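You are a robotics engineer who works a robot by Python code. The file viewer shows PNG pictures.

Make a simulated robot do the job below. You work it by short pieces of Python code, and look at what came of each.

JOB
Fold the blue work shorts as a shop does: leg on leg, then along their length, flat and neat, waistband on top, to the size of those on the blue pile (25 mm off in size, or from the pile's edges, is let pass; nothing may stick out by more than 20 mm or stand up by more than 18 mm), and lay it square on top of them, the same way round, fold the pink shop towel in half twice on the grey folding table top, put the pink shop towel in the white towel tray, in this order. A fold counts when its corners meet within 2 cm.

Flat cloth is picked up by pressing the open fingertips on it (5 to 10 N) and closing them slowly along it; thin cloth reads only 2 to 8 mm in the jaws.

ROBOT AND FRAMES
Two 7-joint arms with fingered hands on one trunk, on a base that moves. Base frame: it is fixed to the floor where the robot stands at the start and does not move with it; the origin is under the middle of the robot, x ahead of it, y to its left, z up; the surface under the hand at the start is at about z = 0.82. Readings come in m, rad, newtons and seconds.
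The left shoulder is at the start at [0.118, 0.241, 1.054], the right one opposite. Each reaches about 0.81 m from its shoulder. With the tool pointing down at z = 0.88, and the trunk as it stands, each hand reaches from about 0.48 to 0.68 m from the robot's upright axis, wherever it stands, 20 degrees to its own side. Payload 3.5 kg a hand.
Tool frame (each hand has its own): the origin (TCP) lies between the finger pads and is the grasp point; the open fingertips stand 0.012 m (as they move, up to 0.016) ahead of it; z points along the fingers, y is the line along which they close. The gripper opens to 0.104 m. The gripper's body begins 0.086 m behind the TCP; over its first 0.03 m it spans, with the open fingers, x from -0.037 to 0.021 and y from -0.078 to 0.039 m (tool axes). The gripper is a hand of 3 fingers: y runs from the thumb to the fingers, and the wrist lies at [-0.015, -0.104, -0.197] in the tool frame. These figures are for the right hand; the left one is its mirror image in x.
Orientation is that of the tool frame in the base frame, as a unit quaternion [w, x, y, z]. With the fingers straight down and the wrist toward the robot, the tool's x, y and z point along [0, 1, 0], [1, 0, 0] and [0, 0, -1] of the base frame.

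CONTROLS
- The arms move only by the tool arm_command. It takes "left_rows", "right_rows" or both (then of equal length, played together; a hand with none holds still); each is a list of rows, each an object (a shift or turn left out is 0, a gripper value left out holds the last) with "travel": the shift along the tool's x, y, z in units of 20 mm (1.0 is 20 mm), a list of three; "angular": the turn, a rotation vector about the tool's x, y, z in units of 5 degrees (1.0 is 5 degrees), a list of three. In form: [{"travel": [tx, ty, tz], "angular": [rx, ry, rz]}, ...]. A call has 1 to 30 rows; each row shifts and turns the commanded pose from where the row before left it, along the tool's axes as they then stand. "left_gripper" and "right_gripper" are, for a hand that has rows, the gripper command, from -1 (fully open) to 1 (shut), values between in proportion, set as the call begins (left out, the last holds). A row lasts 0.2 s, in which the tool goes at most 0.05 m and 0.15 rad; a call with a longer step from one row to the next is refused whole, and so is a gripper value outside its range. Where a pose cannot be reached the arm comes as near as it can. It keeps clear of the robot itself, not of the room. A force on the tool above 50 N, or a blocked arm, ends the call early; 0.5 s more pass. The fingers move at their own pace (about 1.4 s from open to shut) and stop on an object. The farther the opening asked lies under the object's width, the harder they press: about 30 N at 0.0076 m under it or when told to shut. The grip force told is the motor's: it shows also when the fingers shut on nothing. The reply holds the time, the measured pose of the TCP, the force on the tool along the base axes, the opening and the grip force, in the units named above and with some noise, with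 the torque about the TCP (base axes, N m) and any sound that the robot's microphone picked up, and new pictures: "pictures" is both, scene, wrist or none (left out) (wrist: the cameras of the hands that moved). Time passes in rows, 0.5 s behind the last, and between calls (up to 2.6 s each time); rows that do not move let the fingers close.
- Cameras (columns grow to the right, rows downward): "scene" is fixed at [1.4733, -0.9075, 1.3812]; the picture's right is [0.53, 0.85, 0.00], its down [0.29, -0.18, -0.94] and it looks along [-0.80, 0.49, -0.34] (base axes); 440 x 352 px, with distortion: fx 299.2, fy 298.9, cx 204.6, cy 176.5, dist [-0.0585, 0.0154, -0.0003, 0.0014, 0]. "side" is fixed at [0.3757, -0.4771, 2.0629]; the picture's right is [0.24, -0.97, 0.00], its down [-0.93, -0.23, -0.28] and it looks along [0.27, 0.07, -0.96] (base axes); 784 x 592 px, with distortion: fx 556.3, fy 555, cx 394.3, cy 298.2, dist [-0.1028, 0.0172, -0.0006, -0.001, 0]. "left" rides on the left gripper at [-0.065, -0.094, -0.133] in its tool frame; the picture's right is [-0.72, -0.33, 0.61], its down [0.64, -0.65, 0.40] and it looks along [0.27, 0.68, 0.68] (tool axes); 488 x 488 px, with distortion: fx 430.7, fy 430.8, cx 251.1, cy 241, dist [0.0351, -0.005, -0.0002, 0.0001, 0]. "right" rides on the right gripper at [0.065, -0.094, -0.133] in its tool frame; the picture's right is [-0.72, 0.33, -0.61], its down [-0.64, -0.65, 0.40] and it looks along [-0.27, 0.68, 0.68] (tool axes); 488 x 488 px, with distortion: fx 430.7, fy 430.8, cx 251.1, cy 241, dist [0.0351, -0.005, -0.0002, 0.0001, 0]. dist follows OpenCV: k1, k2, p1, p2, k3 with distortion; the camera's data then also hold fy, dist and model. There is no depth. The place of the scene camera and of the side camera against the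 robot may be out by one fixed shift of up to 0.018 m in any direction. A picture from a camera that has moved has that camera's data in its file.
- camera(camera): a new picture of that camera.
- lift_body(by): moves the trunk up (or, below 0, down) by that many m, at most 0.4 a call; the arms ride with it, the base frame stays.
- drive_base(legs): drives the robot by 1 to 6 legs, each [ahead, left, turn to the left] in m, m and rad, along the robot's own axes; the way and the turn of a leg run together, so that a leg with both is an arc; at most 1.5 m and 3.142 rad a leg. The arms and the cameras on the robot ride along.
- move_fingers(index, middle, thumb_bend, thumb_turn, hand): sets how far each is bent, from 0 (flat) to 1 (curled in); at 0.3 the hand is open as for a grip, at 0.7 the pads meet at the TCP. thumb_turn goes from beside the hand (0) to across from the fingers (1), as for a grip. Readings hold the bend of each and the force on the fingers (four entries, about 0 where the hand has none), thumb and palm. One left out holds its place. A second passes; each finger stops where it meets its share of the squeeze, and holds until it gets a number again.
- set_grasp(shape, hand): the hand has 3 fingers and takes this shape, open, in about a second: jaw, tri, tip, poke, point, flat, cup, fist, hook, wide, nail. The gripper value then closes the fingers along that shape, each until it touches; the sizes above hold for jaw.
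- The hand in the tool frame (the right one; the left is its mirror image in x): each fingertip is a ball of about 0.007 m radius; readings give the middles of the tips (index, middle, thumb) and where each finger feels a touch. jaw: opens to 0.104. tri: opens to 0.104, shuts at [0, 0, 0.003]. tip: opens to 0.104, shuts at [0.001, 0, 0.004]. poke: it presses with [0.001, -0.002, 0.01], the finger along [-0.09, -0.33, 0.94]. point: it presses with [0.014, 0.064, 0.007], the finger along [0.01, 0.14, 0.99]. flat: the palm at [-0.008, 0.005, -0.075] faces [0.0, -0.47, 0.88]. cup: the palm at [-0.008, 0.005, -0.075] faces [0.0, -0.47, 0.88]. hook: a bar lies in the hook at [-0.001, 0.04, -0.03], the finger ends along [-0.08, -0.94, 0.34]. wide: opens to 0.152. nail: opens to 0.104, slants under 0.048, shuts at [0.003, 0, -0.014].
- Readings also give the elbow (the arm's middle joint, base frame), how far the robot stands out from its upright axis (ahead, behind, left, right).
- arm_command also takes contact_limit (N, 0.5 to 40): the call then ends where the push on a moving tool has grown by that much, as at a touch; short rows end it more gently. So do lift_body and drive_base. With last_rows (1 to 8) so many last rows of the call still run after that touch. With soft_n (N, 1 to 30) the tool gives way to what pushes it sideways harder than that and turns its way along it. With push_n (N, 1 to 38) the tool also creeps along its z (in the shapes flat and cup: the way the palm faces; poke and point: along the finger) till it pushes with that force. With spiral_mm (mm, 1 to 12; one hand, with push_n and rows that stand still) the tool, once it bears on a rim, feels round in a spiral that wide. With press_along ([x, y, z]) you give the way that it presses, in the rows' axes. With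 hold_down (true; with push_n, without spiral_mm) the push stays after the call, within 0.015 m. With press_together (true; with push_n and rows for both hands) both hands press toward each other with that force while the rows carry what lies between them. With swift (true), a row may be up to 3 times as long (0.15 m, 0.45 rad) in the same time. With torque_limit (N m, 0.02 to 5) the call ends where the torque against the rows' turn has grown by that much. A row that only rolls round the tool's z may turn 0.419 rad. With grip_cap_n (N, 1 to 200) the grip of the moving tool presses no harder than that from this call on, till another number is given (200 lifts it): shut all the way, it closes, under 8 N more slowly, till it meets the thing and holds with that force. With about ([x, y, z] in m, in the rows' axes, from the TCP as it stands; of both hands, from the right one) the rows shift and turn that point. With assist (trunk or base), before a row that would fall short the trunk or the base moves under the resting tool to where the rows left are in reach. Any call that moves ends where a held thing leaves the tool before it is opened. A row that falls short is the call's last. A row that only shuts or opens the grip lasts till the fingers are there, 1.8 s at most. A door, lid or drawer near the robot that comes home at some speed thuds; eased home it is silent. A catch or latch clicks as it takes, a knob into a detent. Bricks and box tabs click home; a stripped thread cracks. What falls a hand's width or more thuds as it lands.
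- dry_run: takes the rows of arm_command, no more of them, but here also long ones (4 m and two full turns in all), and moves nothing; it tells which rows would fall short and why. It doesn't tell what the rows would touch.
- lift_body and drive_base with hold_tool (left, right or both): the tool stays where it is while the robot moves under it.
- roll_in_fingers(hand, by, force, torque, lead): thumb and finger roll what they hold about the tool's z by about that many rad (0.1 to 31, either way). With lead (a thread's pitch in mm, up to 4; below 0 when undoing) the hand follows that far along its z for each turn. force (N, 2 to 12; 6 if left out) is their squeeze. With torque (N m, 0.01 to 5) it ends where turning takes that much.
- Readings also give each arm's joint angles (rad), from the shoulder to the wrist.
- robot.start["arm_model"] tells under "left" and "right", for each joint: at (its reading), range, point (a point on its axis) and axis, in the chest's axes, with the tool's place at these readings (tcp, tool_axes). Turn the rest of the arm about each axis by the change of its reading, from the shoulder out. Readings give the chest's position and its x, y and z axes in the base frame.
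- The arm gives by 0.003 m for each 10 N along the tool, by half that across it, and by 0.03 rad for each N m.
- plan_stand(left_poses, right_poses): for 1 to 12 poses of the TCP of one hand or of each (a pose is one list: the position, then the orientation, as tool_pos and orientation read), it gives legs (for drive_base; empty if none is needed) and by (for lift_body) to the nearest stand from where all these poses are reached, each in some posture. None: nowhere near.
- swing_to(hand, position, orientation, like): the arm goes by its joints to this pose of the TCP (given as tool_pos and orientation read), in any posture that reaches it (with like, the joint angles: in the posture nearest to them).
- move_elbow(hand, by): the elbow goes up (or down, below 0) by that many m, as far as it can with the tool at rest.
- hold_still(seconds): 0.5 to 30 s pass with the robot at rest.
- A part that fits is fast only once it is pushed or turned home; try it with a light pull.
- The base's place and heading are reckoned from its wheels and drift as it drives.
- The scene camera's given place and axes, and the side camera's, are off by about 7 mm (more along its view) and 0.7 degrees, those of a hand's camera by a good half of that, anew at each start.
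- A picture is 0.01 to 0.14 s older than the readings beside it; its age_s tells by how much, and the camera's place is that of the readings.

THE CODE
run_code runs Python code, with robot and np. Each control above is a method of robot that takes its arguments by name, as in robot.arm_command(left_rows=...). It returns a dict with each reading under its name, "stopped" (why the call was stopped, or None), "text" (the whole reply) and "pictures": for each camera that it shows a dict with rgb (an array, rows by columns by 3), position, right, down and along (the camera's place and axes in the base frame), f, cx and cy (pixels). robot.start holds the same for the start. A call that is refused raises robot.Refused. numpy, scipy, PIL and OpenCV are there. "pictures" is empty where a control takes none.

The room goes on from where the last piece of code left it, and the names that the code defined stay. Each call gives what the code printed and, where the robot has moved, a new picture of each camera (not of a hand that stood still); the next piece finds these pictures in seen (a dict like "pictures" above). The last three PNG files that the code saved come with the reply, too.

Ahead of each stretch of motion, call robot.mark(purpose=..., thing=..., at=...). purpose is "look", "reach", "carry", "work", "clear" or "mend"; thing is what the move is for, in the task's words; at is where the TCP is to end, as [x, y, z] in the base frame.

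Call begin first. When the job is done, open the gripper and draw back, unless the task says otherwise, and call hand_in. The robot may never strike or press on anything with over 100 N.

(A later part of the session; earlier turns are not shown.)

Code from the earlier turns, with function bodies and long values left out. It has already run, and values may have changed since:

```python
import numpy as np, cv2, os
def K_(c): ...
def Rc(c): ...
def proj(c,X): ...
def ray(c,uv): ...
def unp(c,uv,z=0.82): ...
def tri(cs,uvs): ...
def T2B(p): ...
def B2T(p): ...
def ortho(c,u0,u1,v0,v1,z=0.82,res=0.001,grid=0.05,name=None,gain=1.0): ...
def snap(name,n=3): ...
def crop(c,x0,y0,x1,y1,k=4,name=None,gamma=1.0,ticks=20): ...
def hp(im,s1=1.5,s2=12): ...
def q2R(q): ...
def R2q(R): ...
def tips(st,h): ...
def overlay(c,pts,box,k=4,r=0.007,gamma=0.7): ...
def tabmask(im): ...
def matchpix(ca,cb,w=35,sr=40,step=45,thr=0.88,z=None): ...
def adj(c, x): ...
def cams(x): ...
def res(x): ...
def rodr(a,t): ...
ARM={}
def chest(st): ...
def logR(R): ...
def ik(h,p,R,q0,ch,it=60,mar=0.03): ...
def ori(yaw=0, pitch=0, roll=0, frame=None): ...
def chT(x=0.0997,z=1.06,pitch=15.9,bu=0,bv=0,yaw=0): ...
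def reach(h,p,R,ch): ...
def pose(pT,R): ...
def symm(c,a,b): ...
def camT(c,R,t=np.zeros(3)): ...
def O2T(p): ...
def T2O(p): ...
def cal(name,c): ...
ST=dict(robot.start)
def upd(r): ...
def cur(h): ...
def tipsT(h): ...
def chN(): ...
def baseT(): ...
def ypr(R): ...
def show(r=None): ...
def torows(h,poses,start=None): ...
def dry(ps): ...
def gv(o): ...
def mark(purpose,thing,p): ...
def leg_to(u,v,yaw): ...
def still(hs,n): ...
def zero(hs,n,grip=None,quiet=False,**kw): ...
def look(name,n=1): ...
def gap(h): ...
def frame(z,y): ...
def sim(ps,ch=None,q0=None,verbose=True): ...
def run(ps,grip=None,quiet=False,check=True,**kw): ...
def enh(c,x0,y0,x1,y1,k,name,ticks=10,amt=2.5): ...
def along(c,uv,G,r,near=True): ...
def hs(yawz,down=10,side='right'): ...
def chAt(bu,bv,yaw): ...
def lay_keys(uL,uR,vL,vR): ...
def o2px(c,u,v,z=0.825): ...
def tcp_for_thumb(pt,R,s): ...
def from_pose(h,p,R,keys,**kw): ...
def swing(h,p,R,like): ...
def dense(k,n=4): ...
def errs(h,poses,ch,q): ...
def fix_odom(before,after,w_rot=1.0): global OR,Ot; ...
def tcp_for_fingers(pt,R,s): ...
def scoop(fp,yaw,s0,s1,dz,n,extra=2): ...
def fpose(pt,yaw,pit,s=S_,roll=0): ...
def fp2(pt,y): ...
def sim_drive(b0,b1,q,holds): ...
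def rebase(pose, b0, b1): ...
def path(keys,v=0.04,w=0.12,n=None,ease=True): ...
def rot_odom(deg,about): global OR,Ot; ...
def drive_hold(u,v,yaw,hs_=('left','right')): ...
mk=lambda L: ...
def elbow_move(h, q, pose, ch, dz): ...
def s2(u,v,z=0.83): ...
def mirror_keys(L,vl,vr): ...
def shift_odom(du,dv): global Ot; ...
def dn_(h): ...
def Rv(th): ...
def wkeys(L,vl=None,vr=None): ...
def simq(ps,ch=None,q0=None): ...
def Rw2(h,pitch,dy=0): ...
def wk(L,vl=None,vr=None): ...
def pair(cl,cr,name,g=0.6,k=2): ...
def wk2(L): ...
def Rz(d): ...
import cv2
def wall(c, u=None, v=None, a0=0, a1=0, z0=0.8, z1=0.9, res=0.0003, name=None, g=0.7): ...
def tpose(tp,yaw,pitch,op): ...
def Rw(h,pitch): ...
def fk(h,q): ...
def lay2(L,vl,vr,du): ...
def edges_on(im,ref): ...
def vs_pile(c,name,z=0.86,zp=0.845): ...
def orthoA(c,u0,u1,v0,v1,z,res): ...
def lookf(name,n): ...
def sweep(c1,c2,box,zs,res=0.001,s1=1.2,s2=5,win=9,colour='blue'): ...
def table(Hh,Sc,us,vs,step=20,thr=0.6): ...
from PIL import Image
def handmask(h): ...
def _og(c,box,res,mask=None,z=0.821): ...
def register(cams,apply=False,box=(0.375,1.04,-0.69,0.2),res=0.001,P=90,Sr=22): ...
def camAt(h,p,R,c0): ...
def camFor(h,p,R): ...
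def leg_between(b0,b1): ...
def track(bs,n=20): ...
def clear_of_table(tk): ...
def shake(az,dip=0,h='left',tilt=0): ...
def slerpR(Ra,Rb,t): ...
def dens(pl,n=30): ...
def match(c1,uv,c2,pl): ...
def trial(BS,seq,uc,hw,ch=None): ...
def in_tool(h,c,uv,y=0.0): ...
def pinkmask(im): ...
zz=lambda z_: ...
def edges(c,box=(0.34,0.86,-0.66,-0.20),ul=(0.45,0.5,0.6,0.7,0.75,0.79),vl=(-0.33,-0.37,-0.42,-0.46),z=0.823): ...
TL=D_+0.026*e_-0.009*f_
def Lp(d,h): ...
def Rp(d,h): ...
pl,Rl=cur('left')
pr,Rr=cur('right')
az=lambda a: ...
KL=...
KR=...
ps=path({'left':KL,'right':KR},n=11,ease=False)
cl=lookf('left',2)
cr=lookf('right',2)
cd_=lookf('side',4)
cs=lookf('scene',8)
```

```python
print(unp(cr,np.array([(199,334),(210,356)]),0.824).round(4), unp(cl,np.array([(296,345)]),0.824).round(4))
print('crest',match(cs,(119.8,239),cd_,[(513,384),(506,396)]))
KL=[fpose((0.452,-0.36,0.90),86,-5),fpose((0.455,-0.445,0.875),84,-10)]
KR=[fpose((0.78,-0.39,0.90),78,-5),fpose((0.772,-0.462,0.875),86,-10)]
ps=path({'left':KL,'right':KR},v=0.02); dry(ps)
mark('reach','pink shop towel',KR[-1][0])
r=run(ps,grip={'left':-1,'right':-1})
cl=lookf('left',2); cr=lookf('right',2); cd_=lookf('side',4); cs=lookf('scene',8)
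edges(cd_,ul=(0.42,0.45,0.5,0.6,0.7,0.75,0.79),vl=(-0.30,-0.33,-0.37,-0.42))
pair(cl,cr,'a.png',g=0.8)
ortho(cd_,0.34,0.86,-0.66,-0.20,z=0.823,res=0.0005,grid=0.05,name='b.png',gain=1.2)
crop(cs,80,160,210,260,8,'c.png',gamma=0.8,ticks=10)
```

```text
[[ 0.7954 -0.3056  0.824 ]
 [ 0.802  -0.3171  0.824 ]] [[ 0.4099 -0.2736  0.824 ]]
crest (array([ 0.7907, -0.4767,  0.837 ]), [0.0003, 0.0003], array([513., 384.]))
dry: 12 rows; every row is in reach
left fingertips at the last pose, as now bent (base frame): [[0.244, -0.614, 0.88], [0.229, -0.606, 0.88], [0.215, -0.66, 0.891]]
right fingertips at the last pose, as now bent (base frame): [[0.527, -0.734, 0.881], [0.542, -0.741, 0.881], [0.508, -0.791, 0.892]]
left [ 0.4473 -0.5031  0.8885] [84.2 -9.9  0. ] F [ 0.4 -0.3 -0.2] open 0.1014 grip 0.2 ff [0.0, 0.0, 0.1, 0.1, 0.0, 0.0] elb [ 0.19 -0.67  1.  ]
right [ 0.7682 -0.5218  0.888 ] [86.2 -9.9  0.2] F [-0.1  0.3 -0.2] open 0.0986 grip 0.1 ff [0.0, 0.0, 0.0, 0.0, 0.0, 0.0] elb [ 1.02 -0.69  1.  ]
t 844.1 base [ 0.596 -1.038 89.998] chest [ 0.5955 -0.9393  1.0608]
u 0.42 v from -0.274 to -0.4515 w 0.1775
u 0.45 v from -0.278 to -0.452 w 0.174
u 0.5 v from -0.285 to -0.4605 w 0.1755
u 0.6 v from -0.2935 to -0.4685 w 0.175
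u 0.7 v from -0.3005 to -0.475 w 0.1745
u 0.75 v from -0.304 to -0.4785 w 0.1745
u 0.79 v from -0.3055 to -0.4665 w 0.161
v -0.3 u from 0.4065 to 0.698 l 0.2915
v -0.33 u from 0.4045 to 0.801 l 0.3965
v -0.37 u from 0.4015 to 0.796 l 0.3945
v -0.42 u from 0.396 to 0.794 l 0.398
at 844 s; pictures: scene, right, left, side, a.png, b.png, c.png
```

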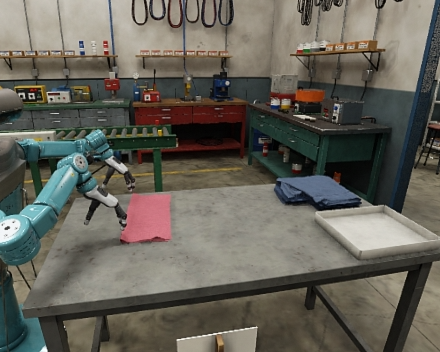

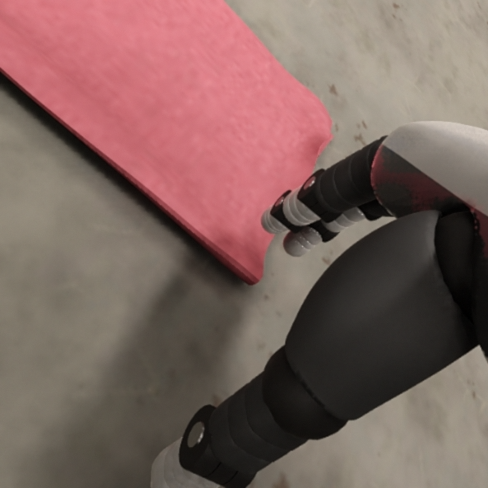

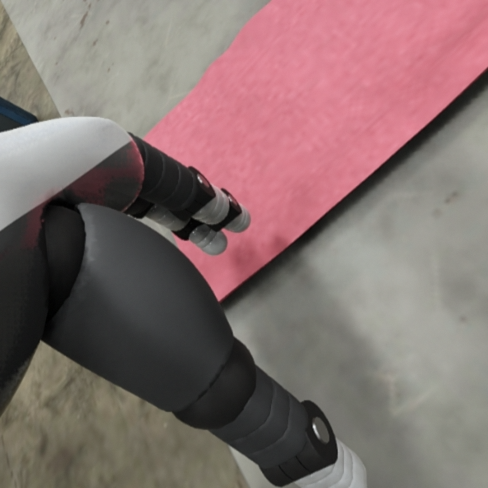

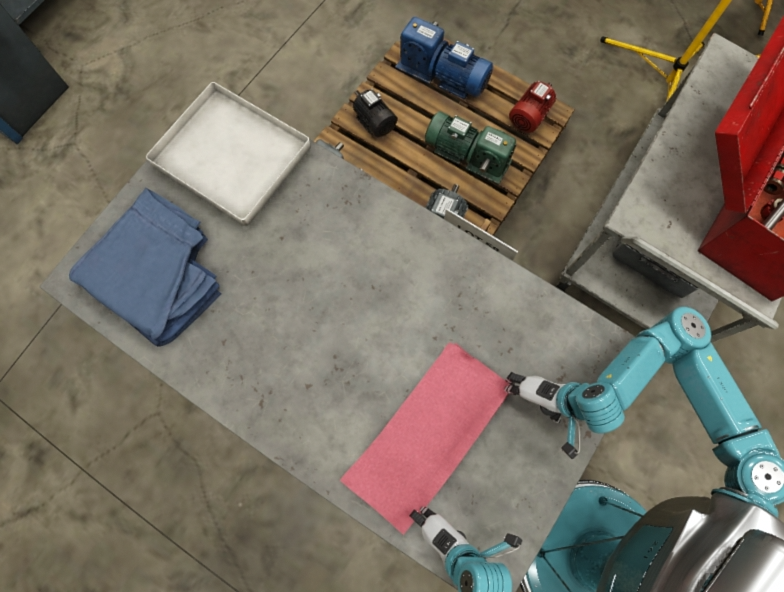

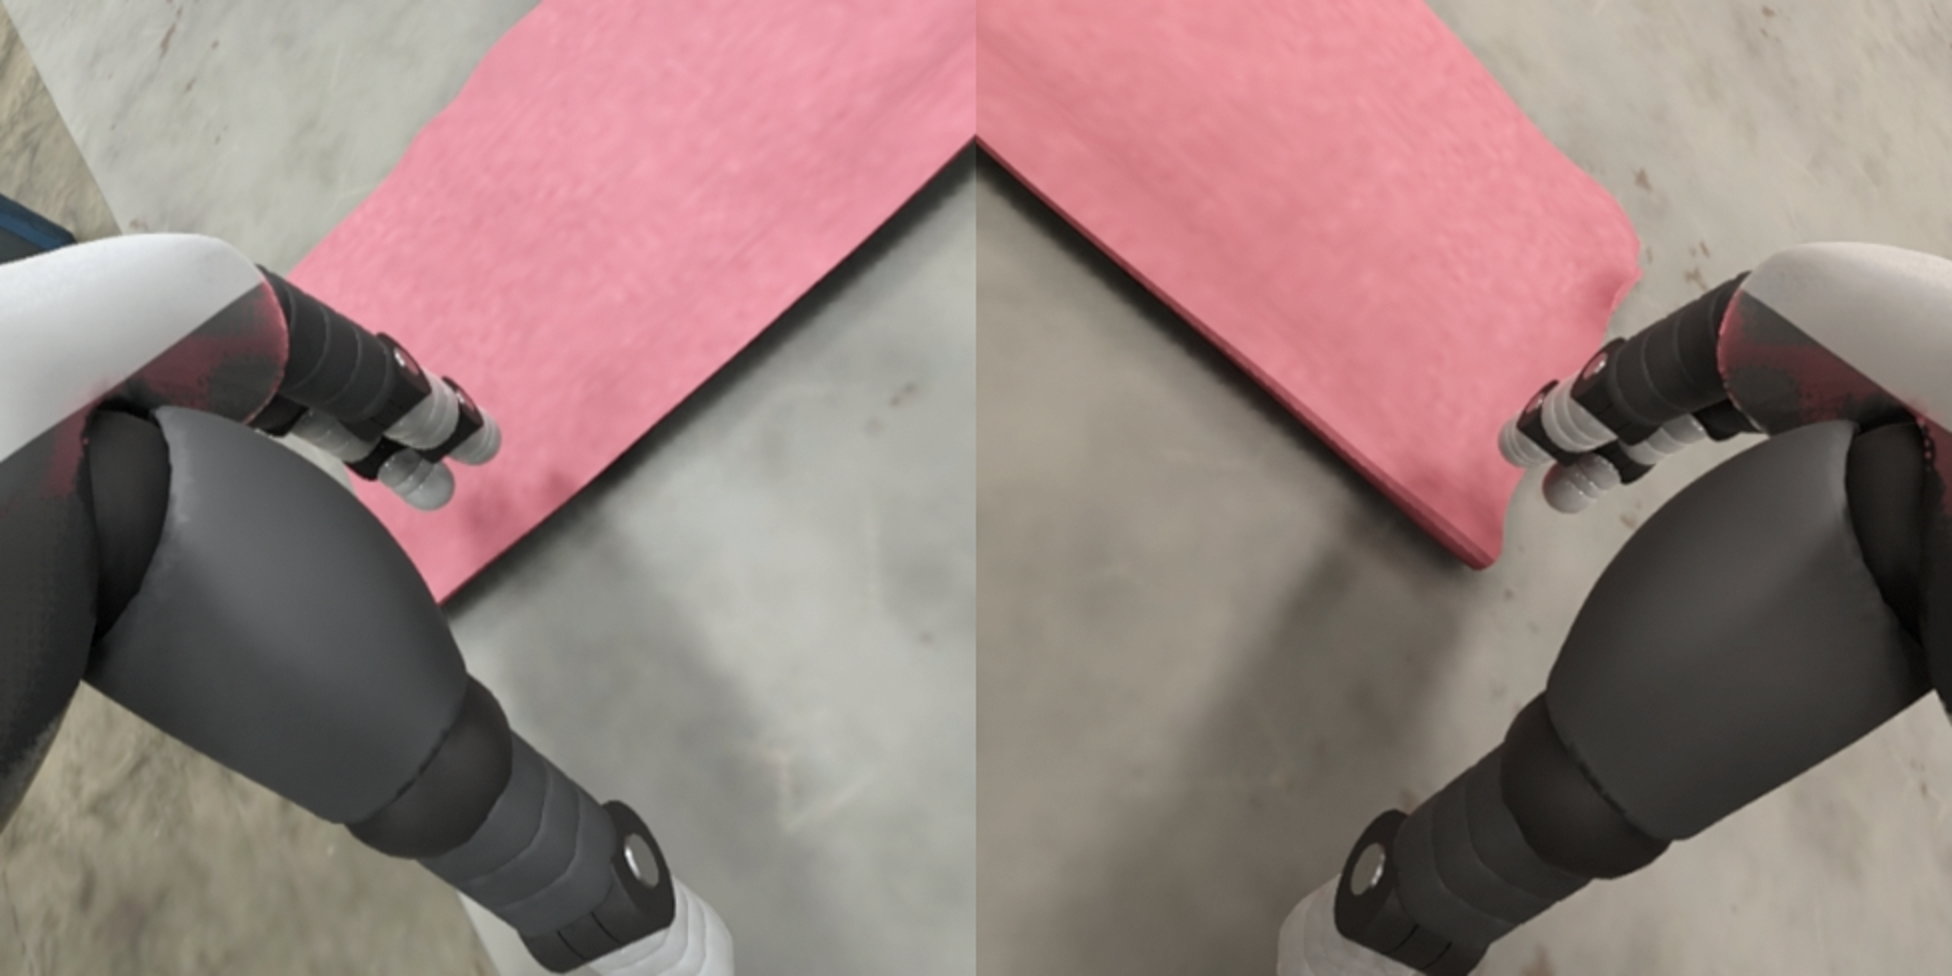

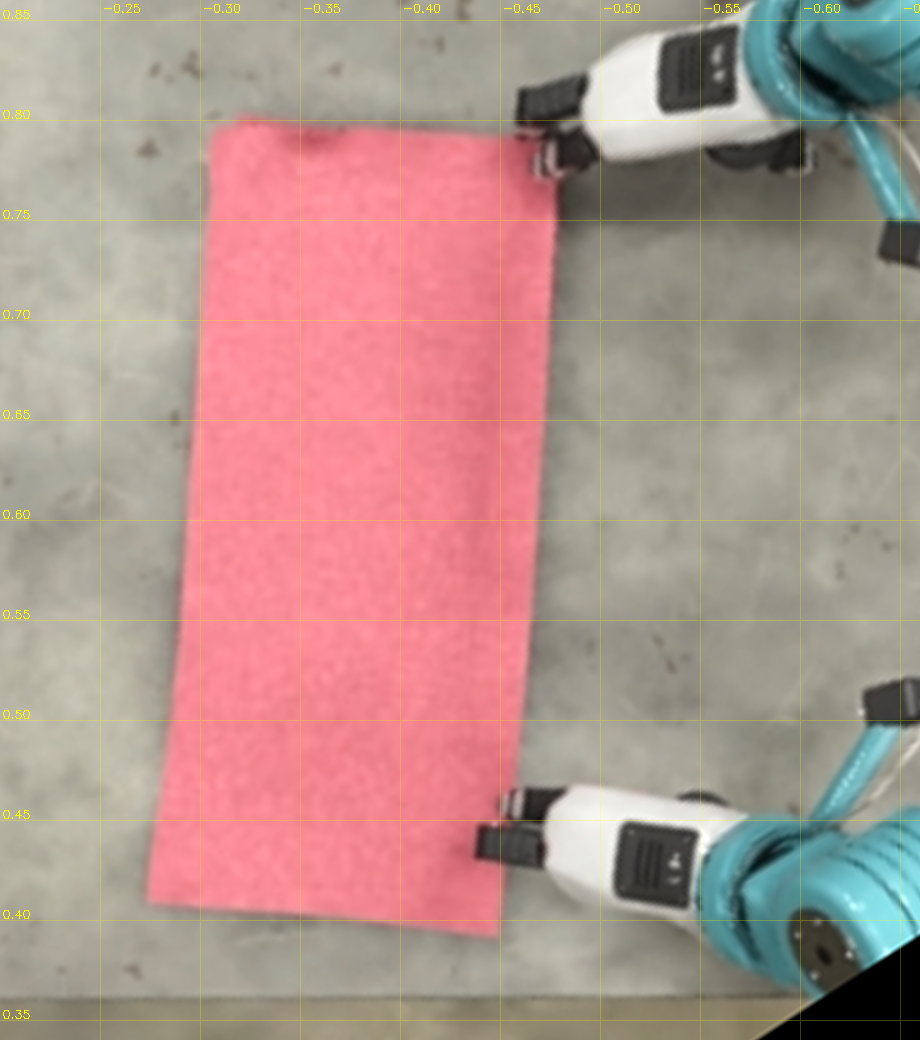

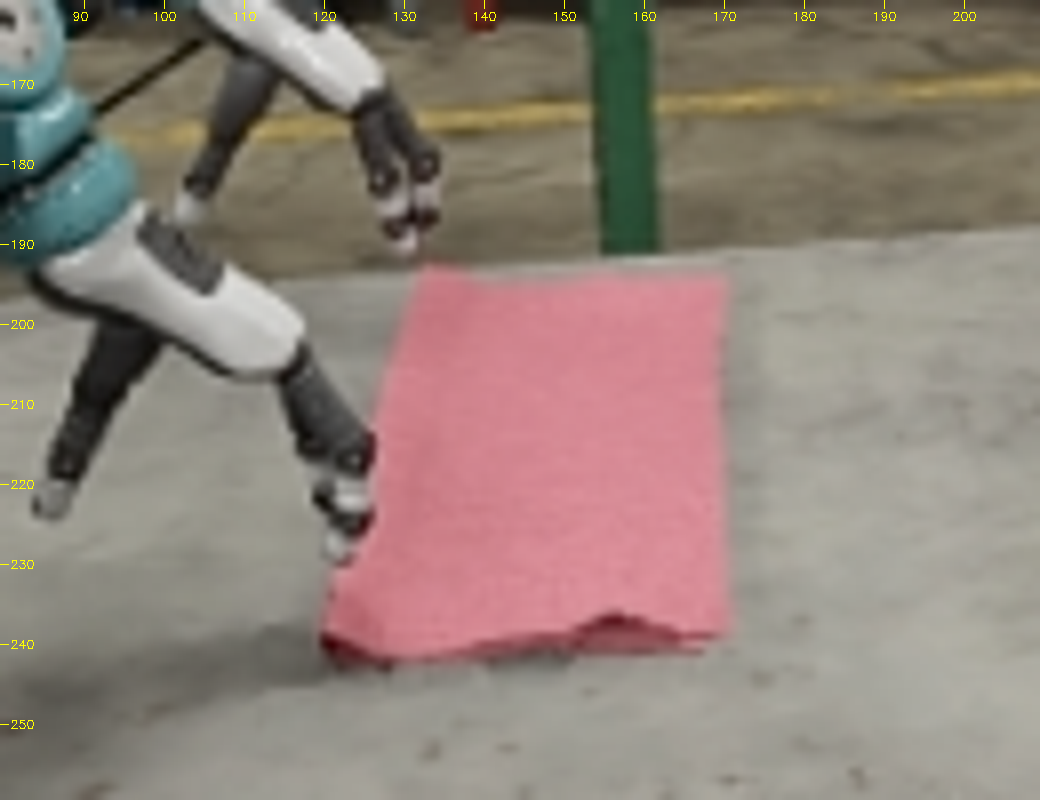

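```python
KL=[fpose((0.436,-0.4445,0.846),84,-10),fpose((0.4355,-0.448,0.837),84,-10),fpose((0.435,-0.4505,0.8305),84,-10)]
KR=[fpose((0.771,-0.469,0.847),86,-10),fpose((0.7705,-0.475,0.839),86,-10),fpose((0.770,-0.479,0.8305),86,-10)]
ps=path({'left':KL,'right':KR},v=0.006); print(len(ps['left']))
mark('work','pink shop towel',KR[-1][0])
r=run(ps,contact_limit=9); print(tipsT('left'),tipsT('right'))
cl=lookf('left',2); cr=lookf('right',2); cd_=lookf('side',4); cs=lookf('scene',8)
edges(cd_,ul=(0.42,0.45,0.5,0.6,0.7,0.75,0.79),vl=(-0.30,-0.33,-0.37,-0.42))
pair(cl,cr,'a.png',g=0.8)
ortho(cd_,0.34,0.86,-0.66,-0.20,z=0.823,res=0.0005,grid=0.05,name='b.png',gain=1.2)
crop(cs,80,160,210,260,8,'c.png',gamma=0.8,ticks=10)
```

```text
10
left [ 0.431  -0.5094  0.8449] [ 84.2 -10.    0. ] F [-1.   0.1  0. ] open 0.1014 grip 0.1 ff [0.0, 0.0, 0.0, 0.0, 0.0, 0.0] elb [ 0.17 -0.7   0.98]
right [ 0.7653 -0.5351  0.8466] [86.3 -9.8 -0.3] F [ 0.4  0.4 -0.3] open 0.0986 grip 0.1 ff [0.0, 0.1, 0.1, 0.0, 0.0, 0.1] elb [ 1.03 -0.7   0.98]
t 846.8 base [ 0.596 -1.038 89.998] chest [ 0.5954 -0.9395  1.0611]
[[ 0.4429 -0.4534  0.8314]
 [ 0.4257 -0.4508  0.8298]
 [ 0.4256 -0.5678  0.8538]] [[ 0.7633 -0.4776  0.8333]
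 [ 0.78   -0.4779  0.833 ]
 [ 0.762  -0.5933  0.855 ]]
u 0.42 v from -0.2745 to -0.4395 w 0.165
u 0.45 v from -0.2785 to -0.456 w 0.1775
u 0.5 v from -0.2855 to -0.462 w 0.1765
u 0.6 v from -0.294 to -0.4705 w 0.1765
u 0.7 v from -0.301 to -0.4775 w 0.1765
u 0.75 v from -0.305 to -0.4815 w 0.1765
u 0.79 v from -0.307 to -0.464 w 0.157
v -0.3 u from 0.407 to 0.688 l 0.281
v -0.33 u from 0.405 to 0.801 l 0.396
v -0.37 u from 0.402 to 0.7955 l 0.3935
v -0.42 u from 0.396 to 0.7935 l 0.3975
at 847 s; pictures: scene, right, left, side, a.png, b.png, c.png
```

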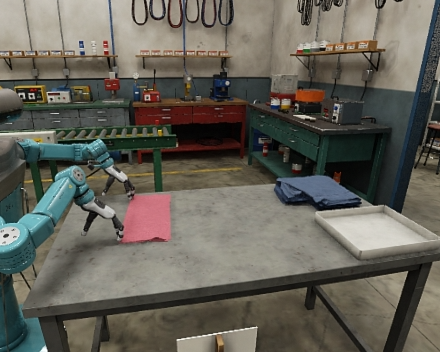

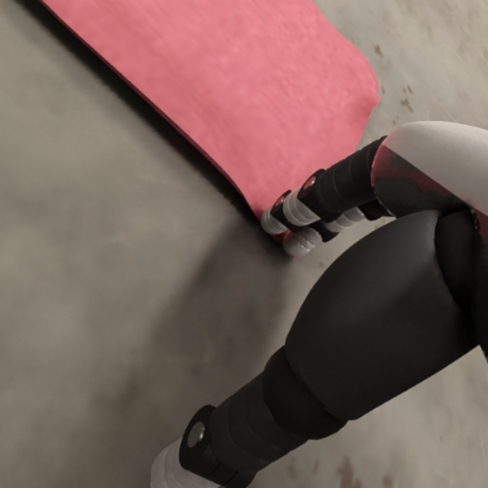

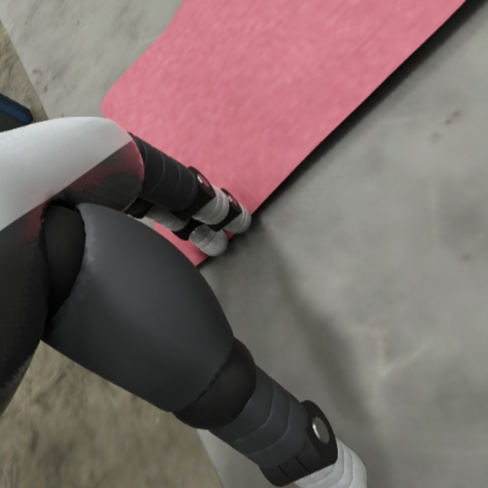

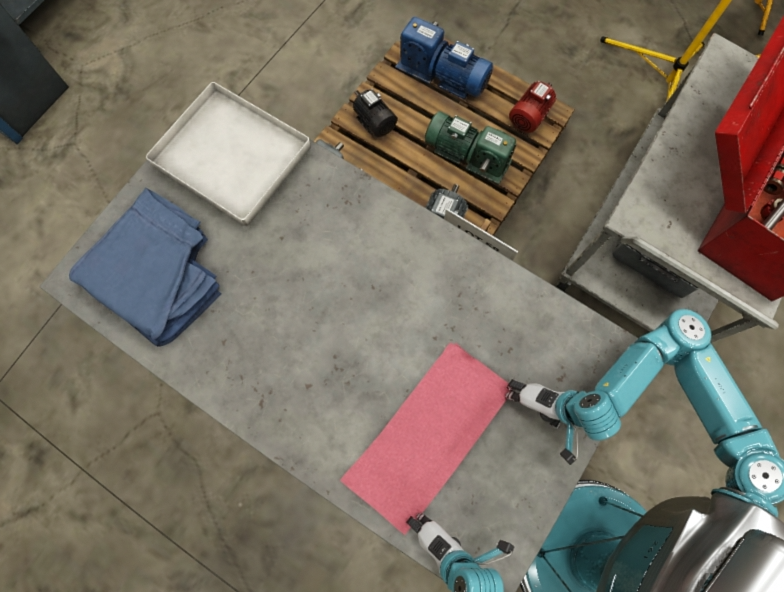

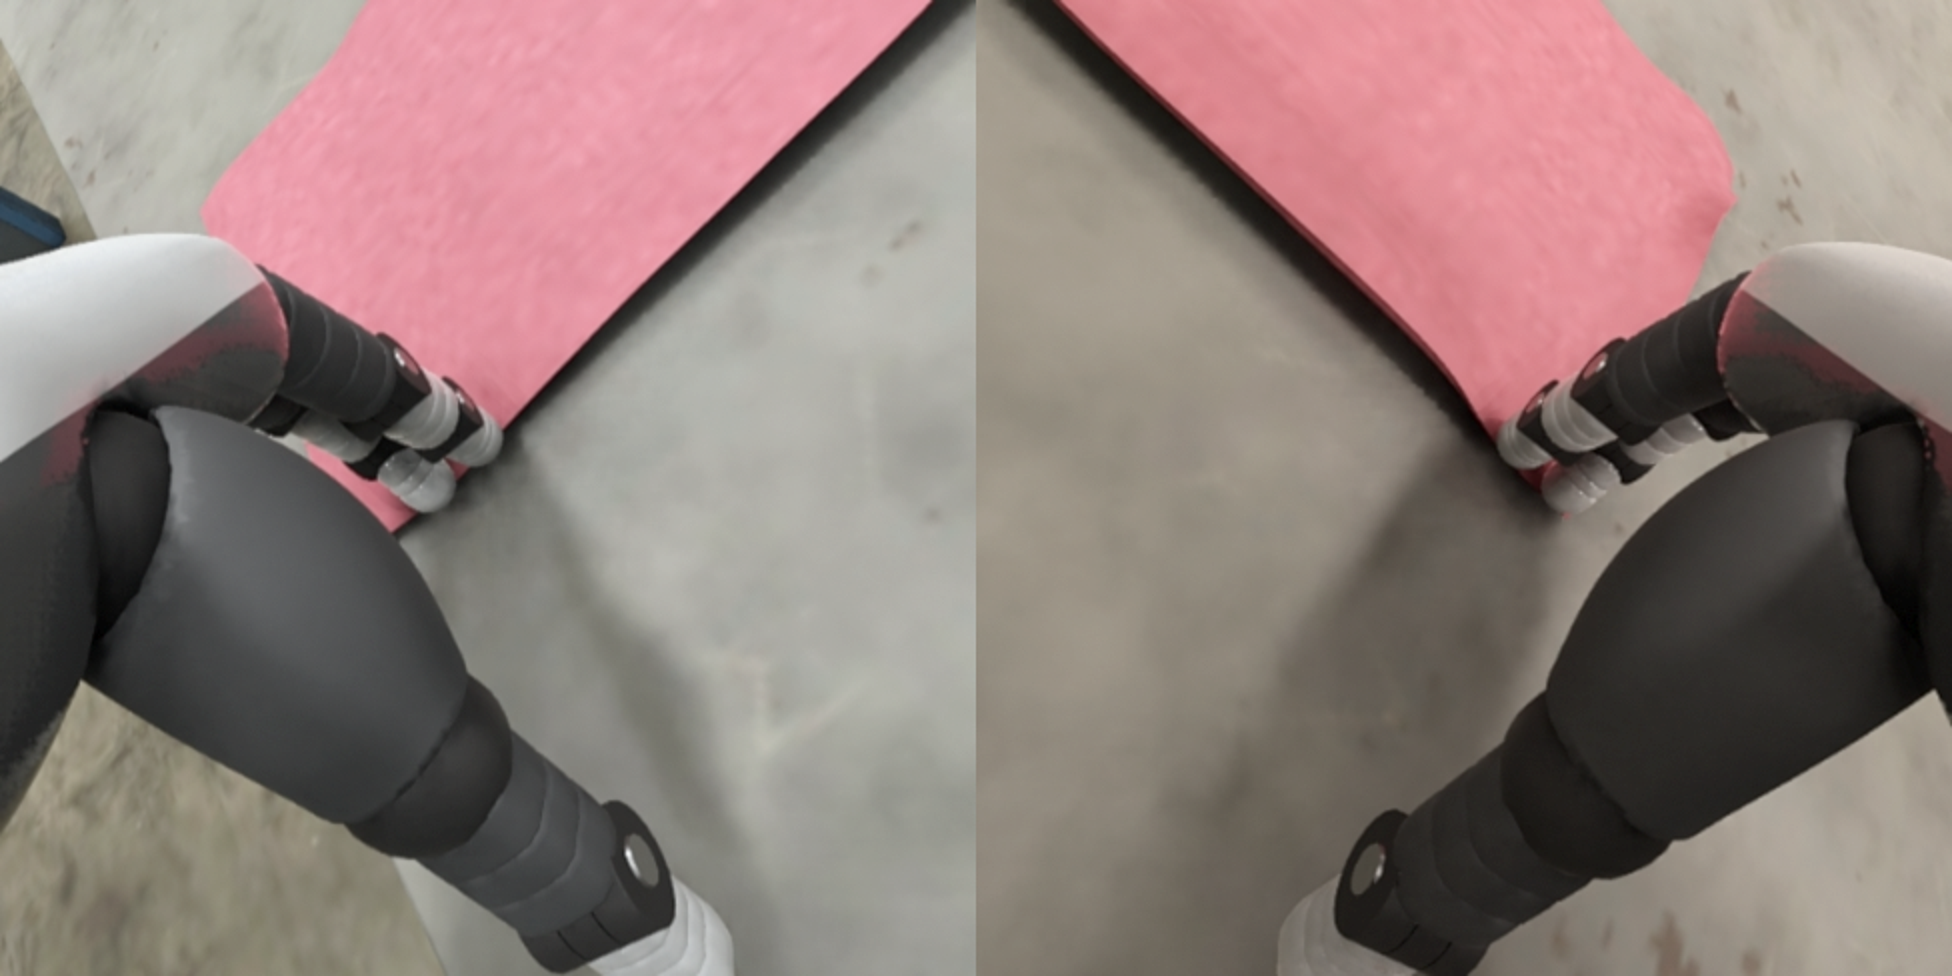

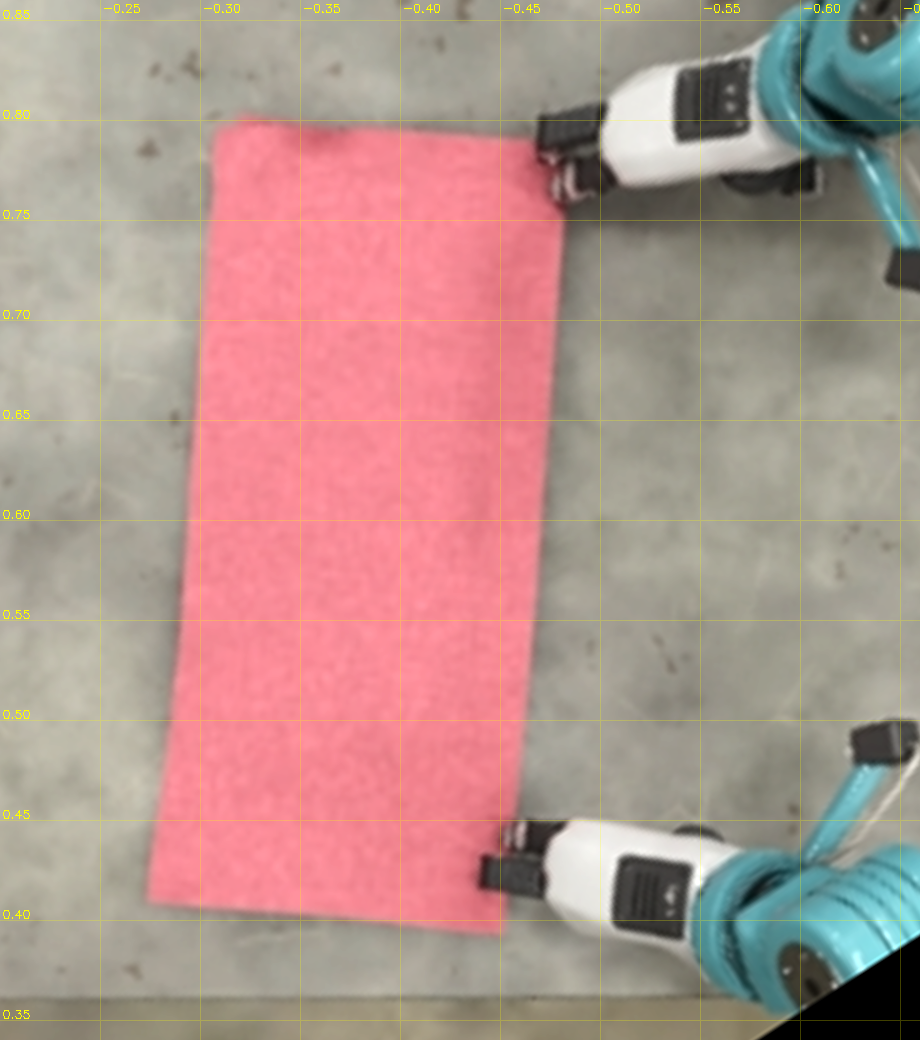

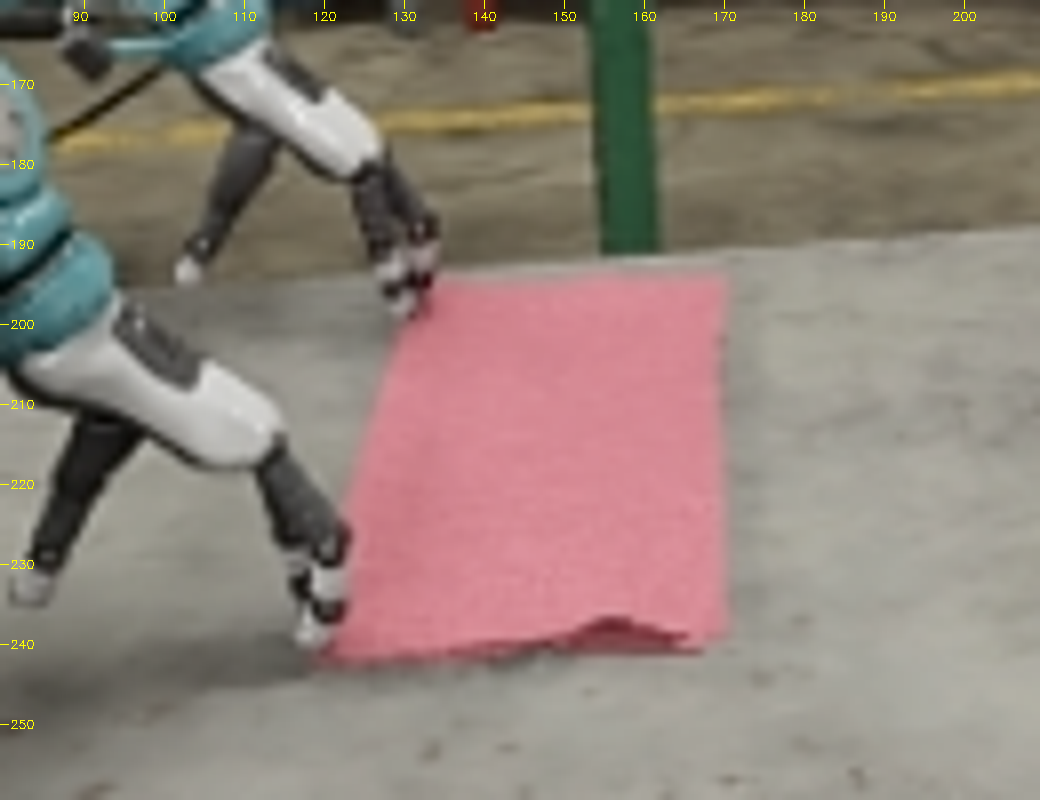

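```python
show()
print(baseT())
c=look('side',4)
ortho(c,0.3,1.1,-0.75,0.65,z=0.825,res=0.0015,name='a.png')
```

```text
left [ 0.431  -0.5094  0.8449] [ 84.2 -10.    0. ] F [-1.   0.1  0. ] open 0.1014 grip 0.1 ff [0.0, 0.0, 0.0, 0.0, 0.0, 0.0] elb [ 0.17 -0.7   0.98]
right [ 0.7653 -0.5351  0.8466] [86.3 -9.8 -0.3] F [ 0.4  0.4 -0.3] open 0.0986 grip 0.1 ff [0.0, 0.1, 0.1, 0.0, 0.0, 0.1] elb [ 1.03 -0.7   0.98]
t 846.8 base [ 0.596 -1.038 89.998] chest [ 0.5954 -0.9395  1.0611]
(np.float64(0.5960091508020774), np.float64(-1.0376104685386114), np.float64(89.9977956596432))
at 847 s; pictures: a.png
```

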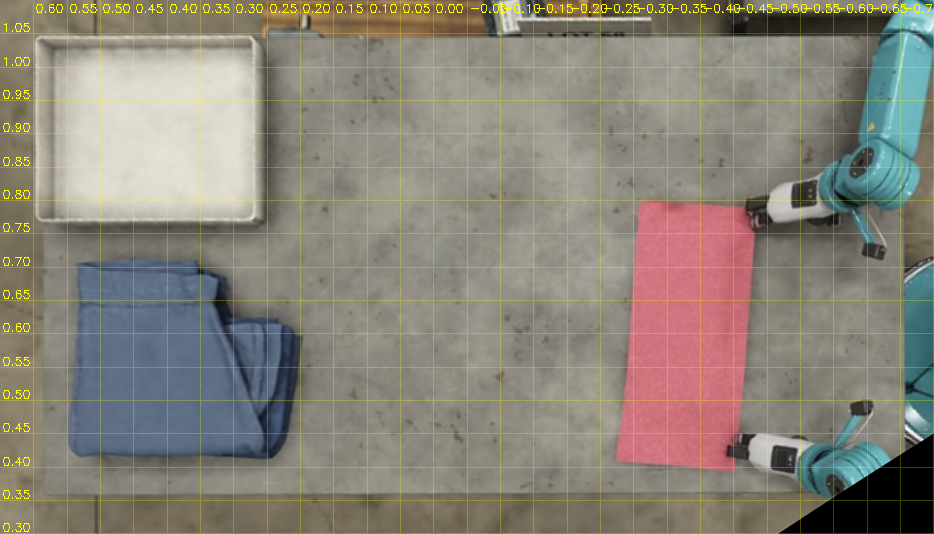

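```python
print({h:np.round(np.c_[ARM[h]['lo'],ARM[h]['hi']],2).tolist() for h in ARM})
SG={'left':1,'right':-1}
def rv(deg): return rodr(np.array([0,1.,0]),np.radians(deg))
def gori(h,yw,th,p0=66): return rv(th)@ori(-SG[h]*yw,p0)
def campos(h,p,R): return p+R@np.array([-0.065*SG[h],-0.094,-0.133])
def seqtest(BS_,keys,q0_=None,start=None):
    q={h:np.array(ST[h+'_joint angles']) for h in SG} if q0_ is None else dict(q0_)
    prev=start or {h:rebase(cur(h),baseT(),BS_) for h in SG}
    for nm,k in keys:
        txt=nm.ljust(8)
        for h in SG:
            ps_=from_pose(h,prev[h][0],prev[h][1],[k[h]],v=0.03)
            w=0
            for p_,R_ in ps_[h]:
                q[h],n_,j_=ik(h,p_,R_,q[h],chAt(*BS_),it=30,mar=0.01); w=max(w,n_)
            txt+=' | %s e%.3f q%s el%s'%(h[0],w,np.round(q[h],1).tolist(),j_[3].round(2).tolist())
        print(txt,'camsep %.3f'%np.linalg.norm(campos('left',*k['left'])-campos('right',*k['right'])))
        prev=k
    return q,prev
vc=-0.392;hw_=0.068
for yw_,bu in ((25,-0.18),(25,-0.14),(32,-0.14)):
    print('yaw',yw_,'base',bu)
    KS=[('hover',{h:fpose((0.447,-0.367+SG[h]*hw_,0.92),-SG[h]*yw_,-8) for h in SG}),
        ('press',{h:fpose((0.447,-0.367+SG[h]*hw_,0.83),-SG[h]*yw_,-8) for h in SG}),
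        ('drag',{h:fpose((0.374,vc+SG[h]*hw_,0.83),-SG[h]*yw_,-8) for h in SG}),
        ('pre',{h:(np.array([0.341,vc+SG[h]*hw_,0.815]),gori(h,yw_,2)) for h in SG}),
        ('scoop',{h:tpose((0.344,vc+SG[h]*hw_,0.777),-SG[h]*yw_,66,0.058) for h in SG}),
        ('close',{h:(np.array([0.338,vc+SG[h]*hw_,0.821]),gori(h,yw_,0)) for h in SG}),
        ('up',{h:(np.array([0.35,vc+SG[h]*hw_,1.05]),gori(h,yw_,30)) for h in SG}),
        ('mid',{h:(np.array([0.47,vc+SG[h]*hw_,0.96]),gori(h,yw_,65)) for h in SG}),
        ('end',{h:(np.array([0.57,vc+SG[h]*hw_,0.84]),gori(h,yw_,84)) for h in SG})]
    seqtest((bu,vc,0),KS)
```

```text
{'left': [[-1.15, 2.97], [-0.4, 2.57], [-2.57, 2.57], [0.03, 2.51], [-2.86, 2.86], [-2.01, 2.01], [-3.0, 3.0]], 'right': [[-1.15, 2.97], [-0.4, 2.57], [-2.57, 2.57], [0.03, 2.51], [-2.86, 2.86], [-2.01, 2.01], [-3.0, 3.0]]}
yaw 25 base -0.18
hover    | l e0.000 q[1.7, 0.6, -1.0, 1.8, 1.2, -1.6, 0.6] el[0.2, -0.01, 1.02] | r e0.000 q[1.7, 0.4, -1.1, 1.7, 1.1, -1.6, 0.7] el[0.22, -0.74, 1.03] camsep 0.131
press    | l e0.000 q[1.5, 0.6, -1.1, 1.8, 1.0, -1.5, 0.6] el[0.19, -0.0, 0.98] | r e0.000 q[1.6, 0.5, -1.2, 1.7, 1.0, -1.5, 0.7] el[0.21, -0.75, 0.98] camsep 0.131
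drag     | l e0.000 q[1.5, 0.6, -1.1, 2.1, 1.0, -1.6, 0.9] el[0.18, 0.0, 0.97] | r e0.000 q[1.5, 0.6, -1.2, 2.1, 1.0, -1.6, 0.9] el[0.18, -0.79, 0.97] camsep 0.131
pre      | l e0.000 q[0.6, 0.7, -1.1, 2.1, -1.3, -0.8, 1.8] el[0.02, 0.03, 0.83] | r e0.000 q[0.6, 0.8, -1.2, 2.1, -1.3, -0.8, 1.8] el[0.03, -0.82, 0.84] camsep 0.153
scoop    | l e0.000 q[0.6, 0.7, -1.1, 2.1, -1.3, -0.7, 1.9] el[0.03, 0.02, 0.83] | r e0.000 q[0.7, 0.7, -1.2, 2.1, -1.3, -0.8, 1.9] el[0.04, -0.81, 0.83] camsep 0.142
close    | l e0.000 q[0.6, 0.8, -1.1, 2.1, -1.3, -0.8, 1.8] el[0.02, 0.04, 0.83] | r e0.000 q[0.6, 0.8, -1.2, 2.1, -1.3, -0.8, 1.8] el[0.03, -0.82, 0.84] camsep 0.153
up       | l e0.004 q[1.5, 0.7, -0.8, 2.4, 0.6, -1.4, 1.2] el[0.17, 0.02, 0.99] | r e0.004 q[1.5, 0.7, -0.9, 2.4, 0.6, -1.4, 1.2] el[0.17, -0.81, 1.0] camsep 0.153
mid      | l e0.000 q[1.6, 0.5, -0.9, 1.6, 1.1, -1.4, 0.9] el[0.21, -0.04, 0.99] | r e0.000 q[1.6, 0.5, -0.9, 1.6, 1.1, -1.3, 0.9] el[0.21, -0.75, 1.0] camsep 0.153
end      | l e0.026 q[1.8, -0.1, -0.9, 0.1, 1.3, -1.2, 0.1] el[0.24, -0.15, 1.02] | r e0.026 q[1.8, -0.1, -1.0, 0.1, 1.4, -1.2, 0.1] el[0.24, -0.63, 1.02] camsep 0.153
yaw 25 base -0.14
hover    | l e0.000 q[1.7, 0.6, -1.0, 1.9, 1.2, -1.7, 0.7] el[0.23, 0.0, 1.02] | r e0.000 q[1.7, 0.5, -1.1, 1.9, 1.2, -1.7, 0.8] el[0.25, -0.75, 1.03] camsep 0.131
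press    | l e0.000 q[1.5, 0.7, -1.1, 2.0, 1.0, -1.5, 0.8] el[0.22, 0.01, 0.97] | r e0.000 q[1.5, 0.5, -1.2, 1.9, 1.0, -1.5, 0.8] el[0.24, -0.76, 0.98] camsep 0.131
drag     | l e0.000 q[1.5, 0.6, -1.2, 2.3, 1.0, -1.6, 1.0] el[0.22, 0.01, 0.97] | r e0.000 q[1.5, 0.7, -1.2, 2.3, 1.0, -1.6, 1.0] el[0.22, -0.8, 0.97] camsep 0.131
pre      | l e0.008 q[0.6, 0.8, -1.3, 2.2, -1.3, -0.9, 1.8] el[0.06, 0.05, 0.84] | r e0.008 q[0.8, 0.8, -1.4, 2.2, -1.3, -1.0, 1.8] el[0.08, -0.84, 0.86] camsep 0.153
scoop    | l e0.000 q[0.7, 0.8, -1.3, 2.2, -1.3, -0.9, 1.8] el[0.07, 0.04, 0.84] | r e0.000 q[0.8, 0.8, -1.4, 2.2, -1.3, -1.0, 1.9] el[0.09, -0.83, 0.85] camsep 0.142
close    | l e0.000 q[0.6, 0.8, -1.3, 2.2, -1.3, -0.9, 1.8] el[0.06, 0.05, 0.84] | r e0.000 q[0.7, 0.8, -1.4, 2.2, -1.3, -1.0, 1.8] el[0.08, -0.84, 0.86] camsep 0.153
up       | l e0.041 q[1.6, 0.7, -0.8, 2.5, 0.7, -1.5, 1.3] el[0.22, 0.02, 1.0] | r e0.041 q[2.0, 0.9, -1.4, 2.5, 0.7, -1.3, 1.6] el[0.19, -0.84, 1.1] camsep 0.153
mid      | l e0.000 q[1.5, 0.5, -0.9, 1.8, 1.1, -1.4, 1.0] el[0.24, -0.02, 0.99] | r e0.000 q[2.0, 0.7, -1.5, 1.8, 1.3, -1.0, 1.1] el[0.23, -0.8, 1.08] camsep 0.153
end      | l e0.000 q[1.6, 0.2, -0.9, 0.7, 1.2, -1.3, 0.4] el[0.27, -0.13, 1.0] | r e0.000 q[1.8, 0.2, -1.4, 0.7, 1.7, -1.1, 0.5] el[0.27, -0.67, 1.03] camsep 0.153
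yaw 32 base -0.14
hover    | l e0.000 q[1.7, 0.6, -1.0, 1.9, 1.3, -1.6, 0.6] el[0.23, 0.01, 1.02] | r e0.000 q[1.7, 0.5, -1.1, 1.9, 1.2, -1.6, 0.7] el[0.25, -0.76, 1.02] camsep 0.167
press    | l e0.000 q[1.5, 0.7, -1.1, 2.0, 1.1, -1.5, 0.6] el[0.21, 0.02, 0.97] | r e0.000 q[1.5, 0.5, -1.2, 1.9, 1.0, -1.5, 0.7] el[0.24, -0.77, 0.98] camsep 0.167
drag     | l e0.000 q[1.4, 0.7, -1.1, 2.2, 1.0, -1.6, 0.8] el[0.21, 0.02, 0.97] | r e0.000 q[1.5, 0.7, -1.2, 2.2, 1.0, -1.5, 0.8] el[0.21, -0.81, 0.97] camsep 0.167
pre      | l e0.001 q[0.3, 0.8, -0.9, 2.2, -1.4, -0.5, 1.9] el[0.01, 0.04, 0.82] | r e0.001 q[0.4, 0.8, -0.9, 2.2, -1.4, -0.6, 1.9] el[0.02, -0.83, 0.83] camsep 0.195
scoop    | l e0.000 q[0.4, 0.7, -0.9, 2.1, -1.5, -0.5, 1.9] el[0.01, 0.03, 0.81] | r e0.000 q[0.4, 0.7, -1.0, 2.1, -1.5, -0.5, 2.0] el[0.02, -0.82, 0.82] camsep 0.181
close    | l e0.000 q[0.3, 0.8, -0.9, 2.2, -1.5, -0.5, 1.9] el[0.0, 0.04, 0.82] | r e0.000 q[0.4, 0.8, -0.9, 2.2, -1.5, -0.6, 1.9] el[0.01, -0.83, 0.83] camsep 0.195
up       | l e0.032 q[1.5, 0.8, -0.8, 2.5, 0.7, -1.3, 1.3] el[0.19, 0.05, 1.0] | r e0.032 q[2.0, 1.0, -1.3, 2.5, 0.7, -1.1, 1.5] el[0.17, -0.86, 1.08] camsep 0.195
mid      | l e0.000 q[1.5, 0.6, -0.9, 1.8, 1.2, -1.2, 0.9] el[0.23, 0.0, 0.99] | r e0.000 q[1.9, 0.7, -1.5, 1.8, 1.4, -0.9, 1.1] el[0.22, -0.81, 1.07] camsep 0.195
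end      | l e0.000 q[1.6, 0.2, -1.0, 0.7, 1.4, -1.2, 0.4] el[0.27, -0.11, 0.99] | r e0.000 q[1.7, 0.3, -1.4, 0.7, 1.8, -1.0, 0.4] el[0.27, -0.68, 1.02] camsep 0.195
at 847 s; pictures: none, as the robot has not moved
```

```python
BSF=(-0.18,-0.392,0)
WAY=[tuple(float(a) for a in baseT()),(0.27,-1.02,58),(-0.03,-0.76,24),BSF]
tk=track(WAY); print(clear_of_table(tk).min(), [np.round(leg_between(a,b),3).tolist() for a,b in zip(WAY[:-1],WAY[1:])])
cs=look('scene',4); csd=look('side',4)
def drawtk(c,tk,k,name):
    im=cv2.resize(c['rgb'],None,fx=k,fy=k,interpolation=cv2.INTER_CUBIC)
    for b in tk[::10].tolist()+[tk[-1].tolist()]:
        an=np.linspace(0,2*np.pi,40); Pp=np.c_[b[0]+0.26*np.cos(an),b[1]+0.26*np.sin(an),np.zeros(40)+0.02]
        uv=proj(c,Pp)*k
        cv2.polylines(im,[uv.astype(np.int32)],True,(255,255,0),1)
    Image.fromarray(im).save(name)
drawtk(cs,tk,2,'a.png'); drawtk(csd,tk,1.3,'b.png')
```

```text
0.3212131688291108 [[-0.074, 0.322, -0.558], [-0.057, 0.399, -0.593], [-0.071, 0.394, -0.419]]
at 847 s; pictures: a.png, b.png
```

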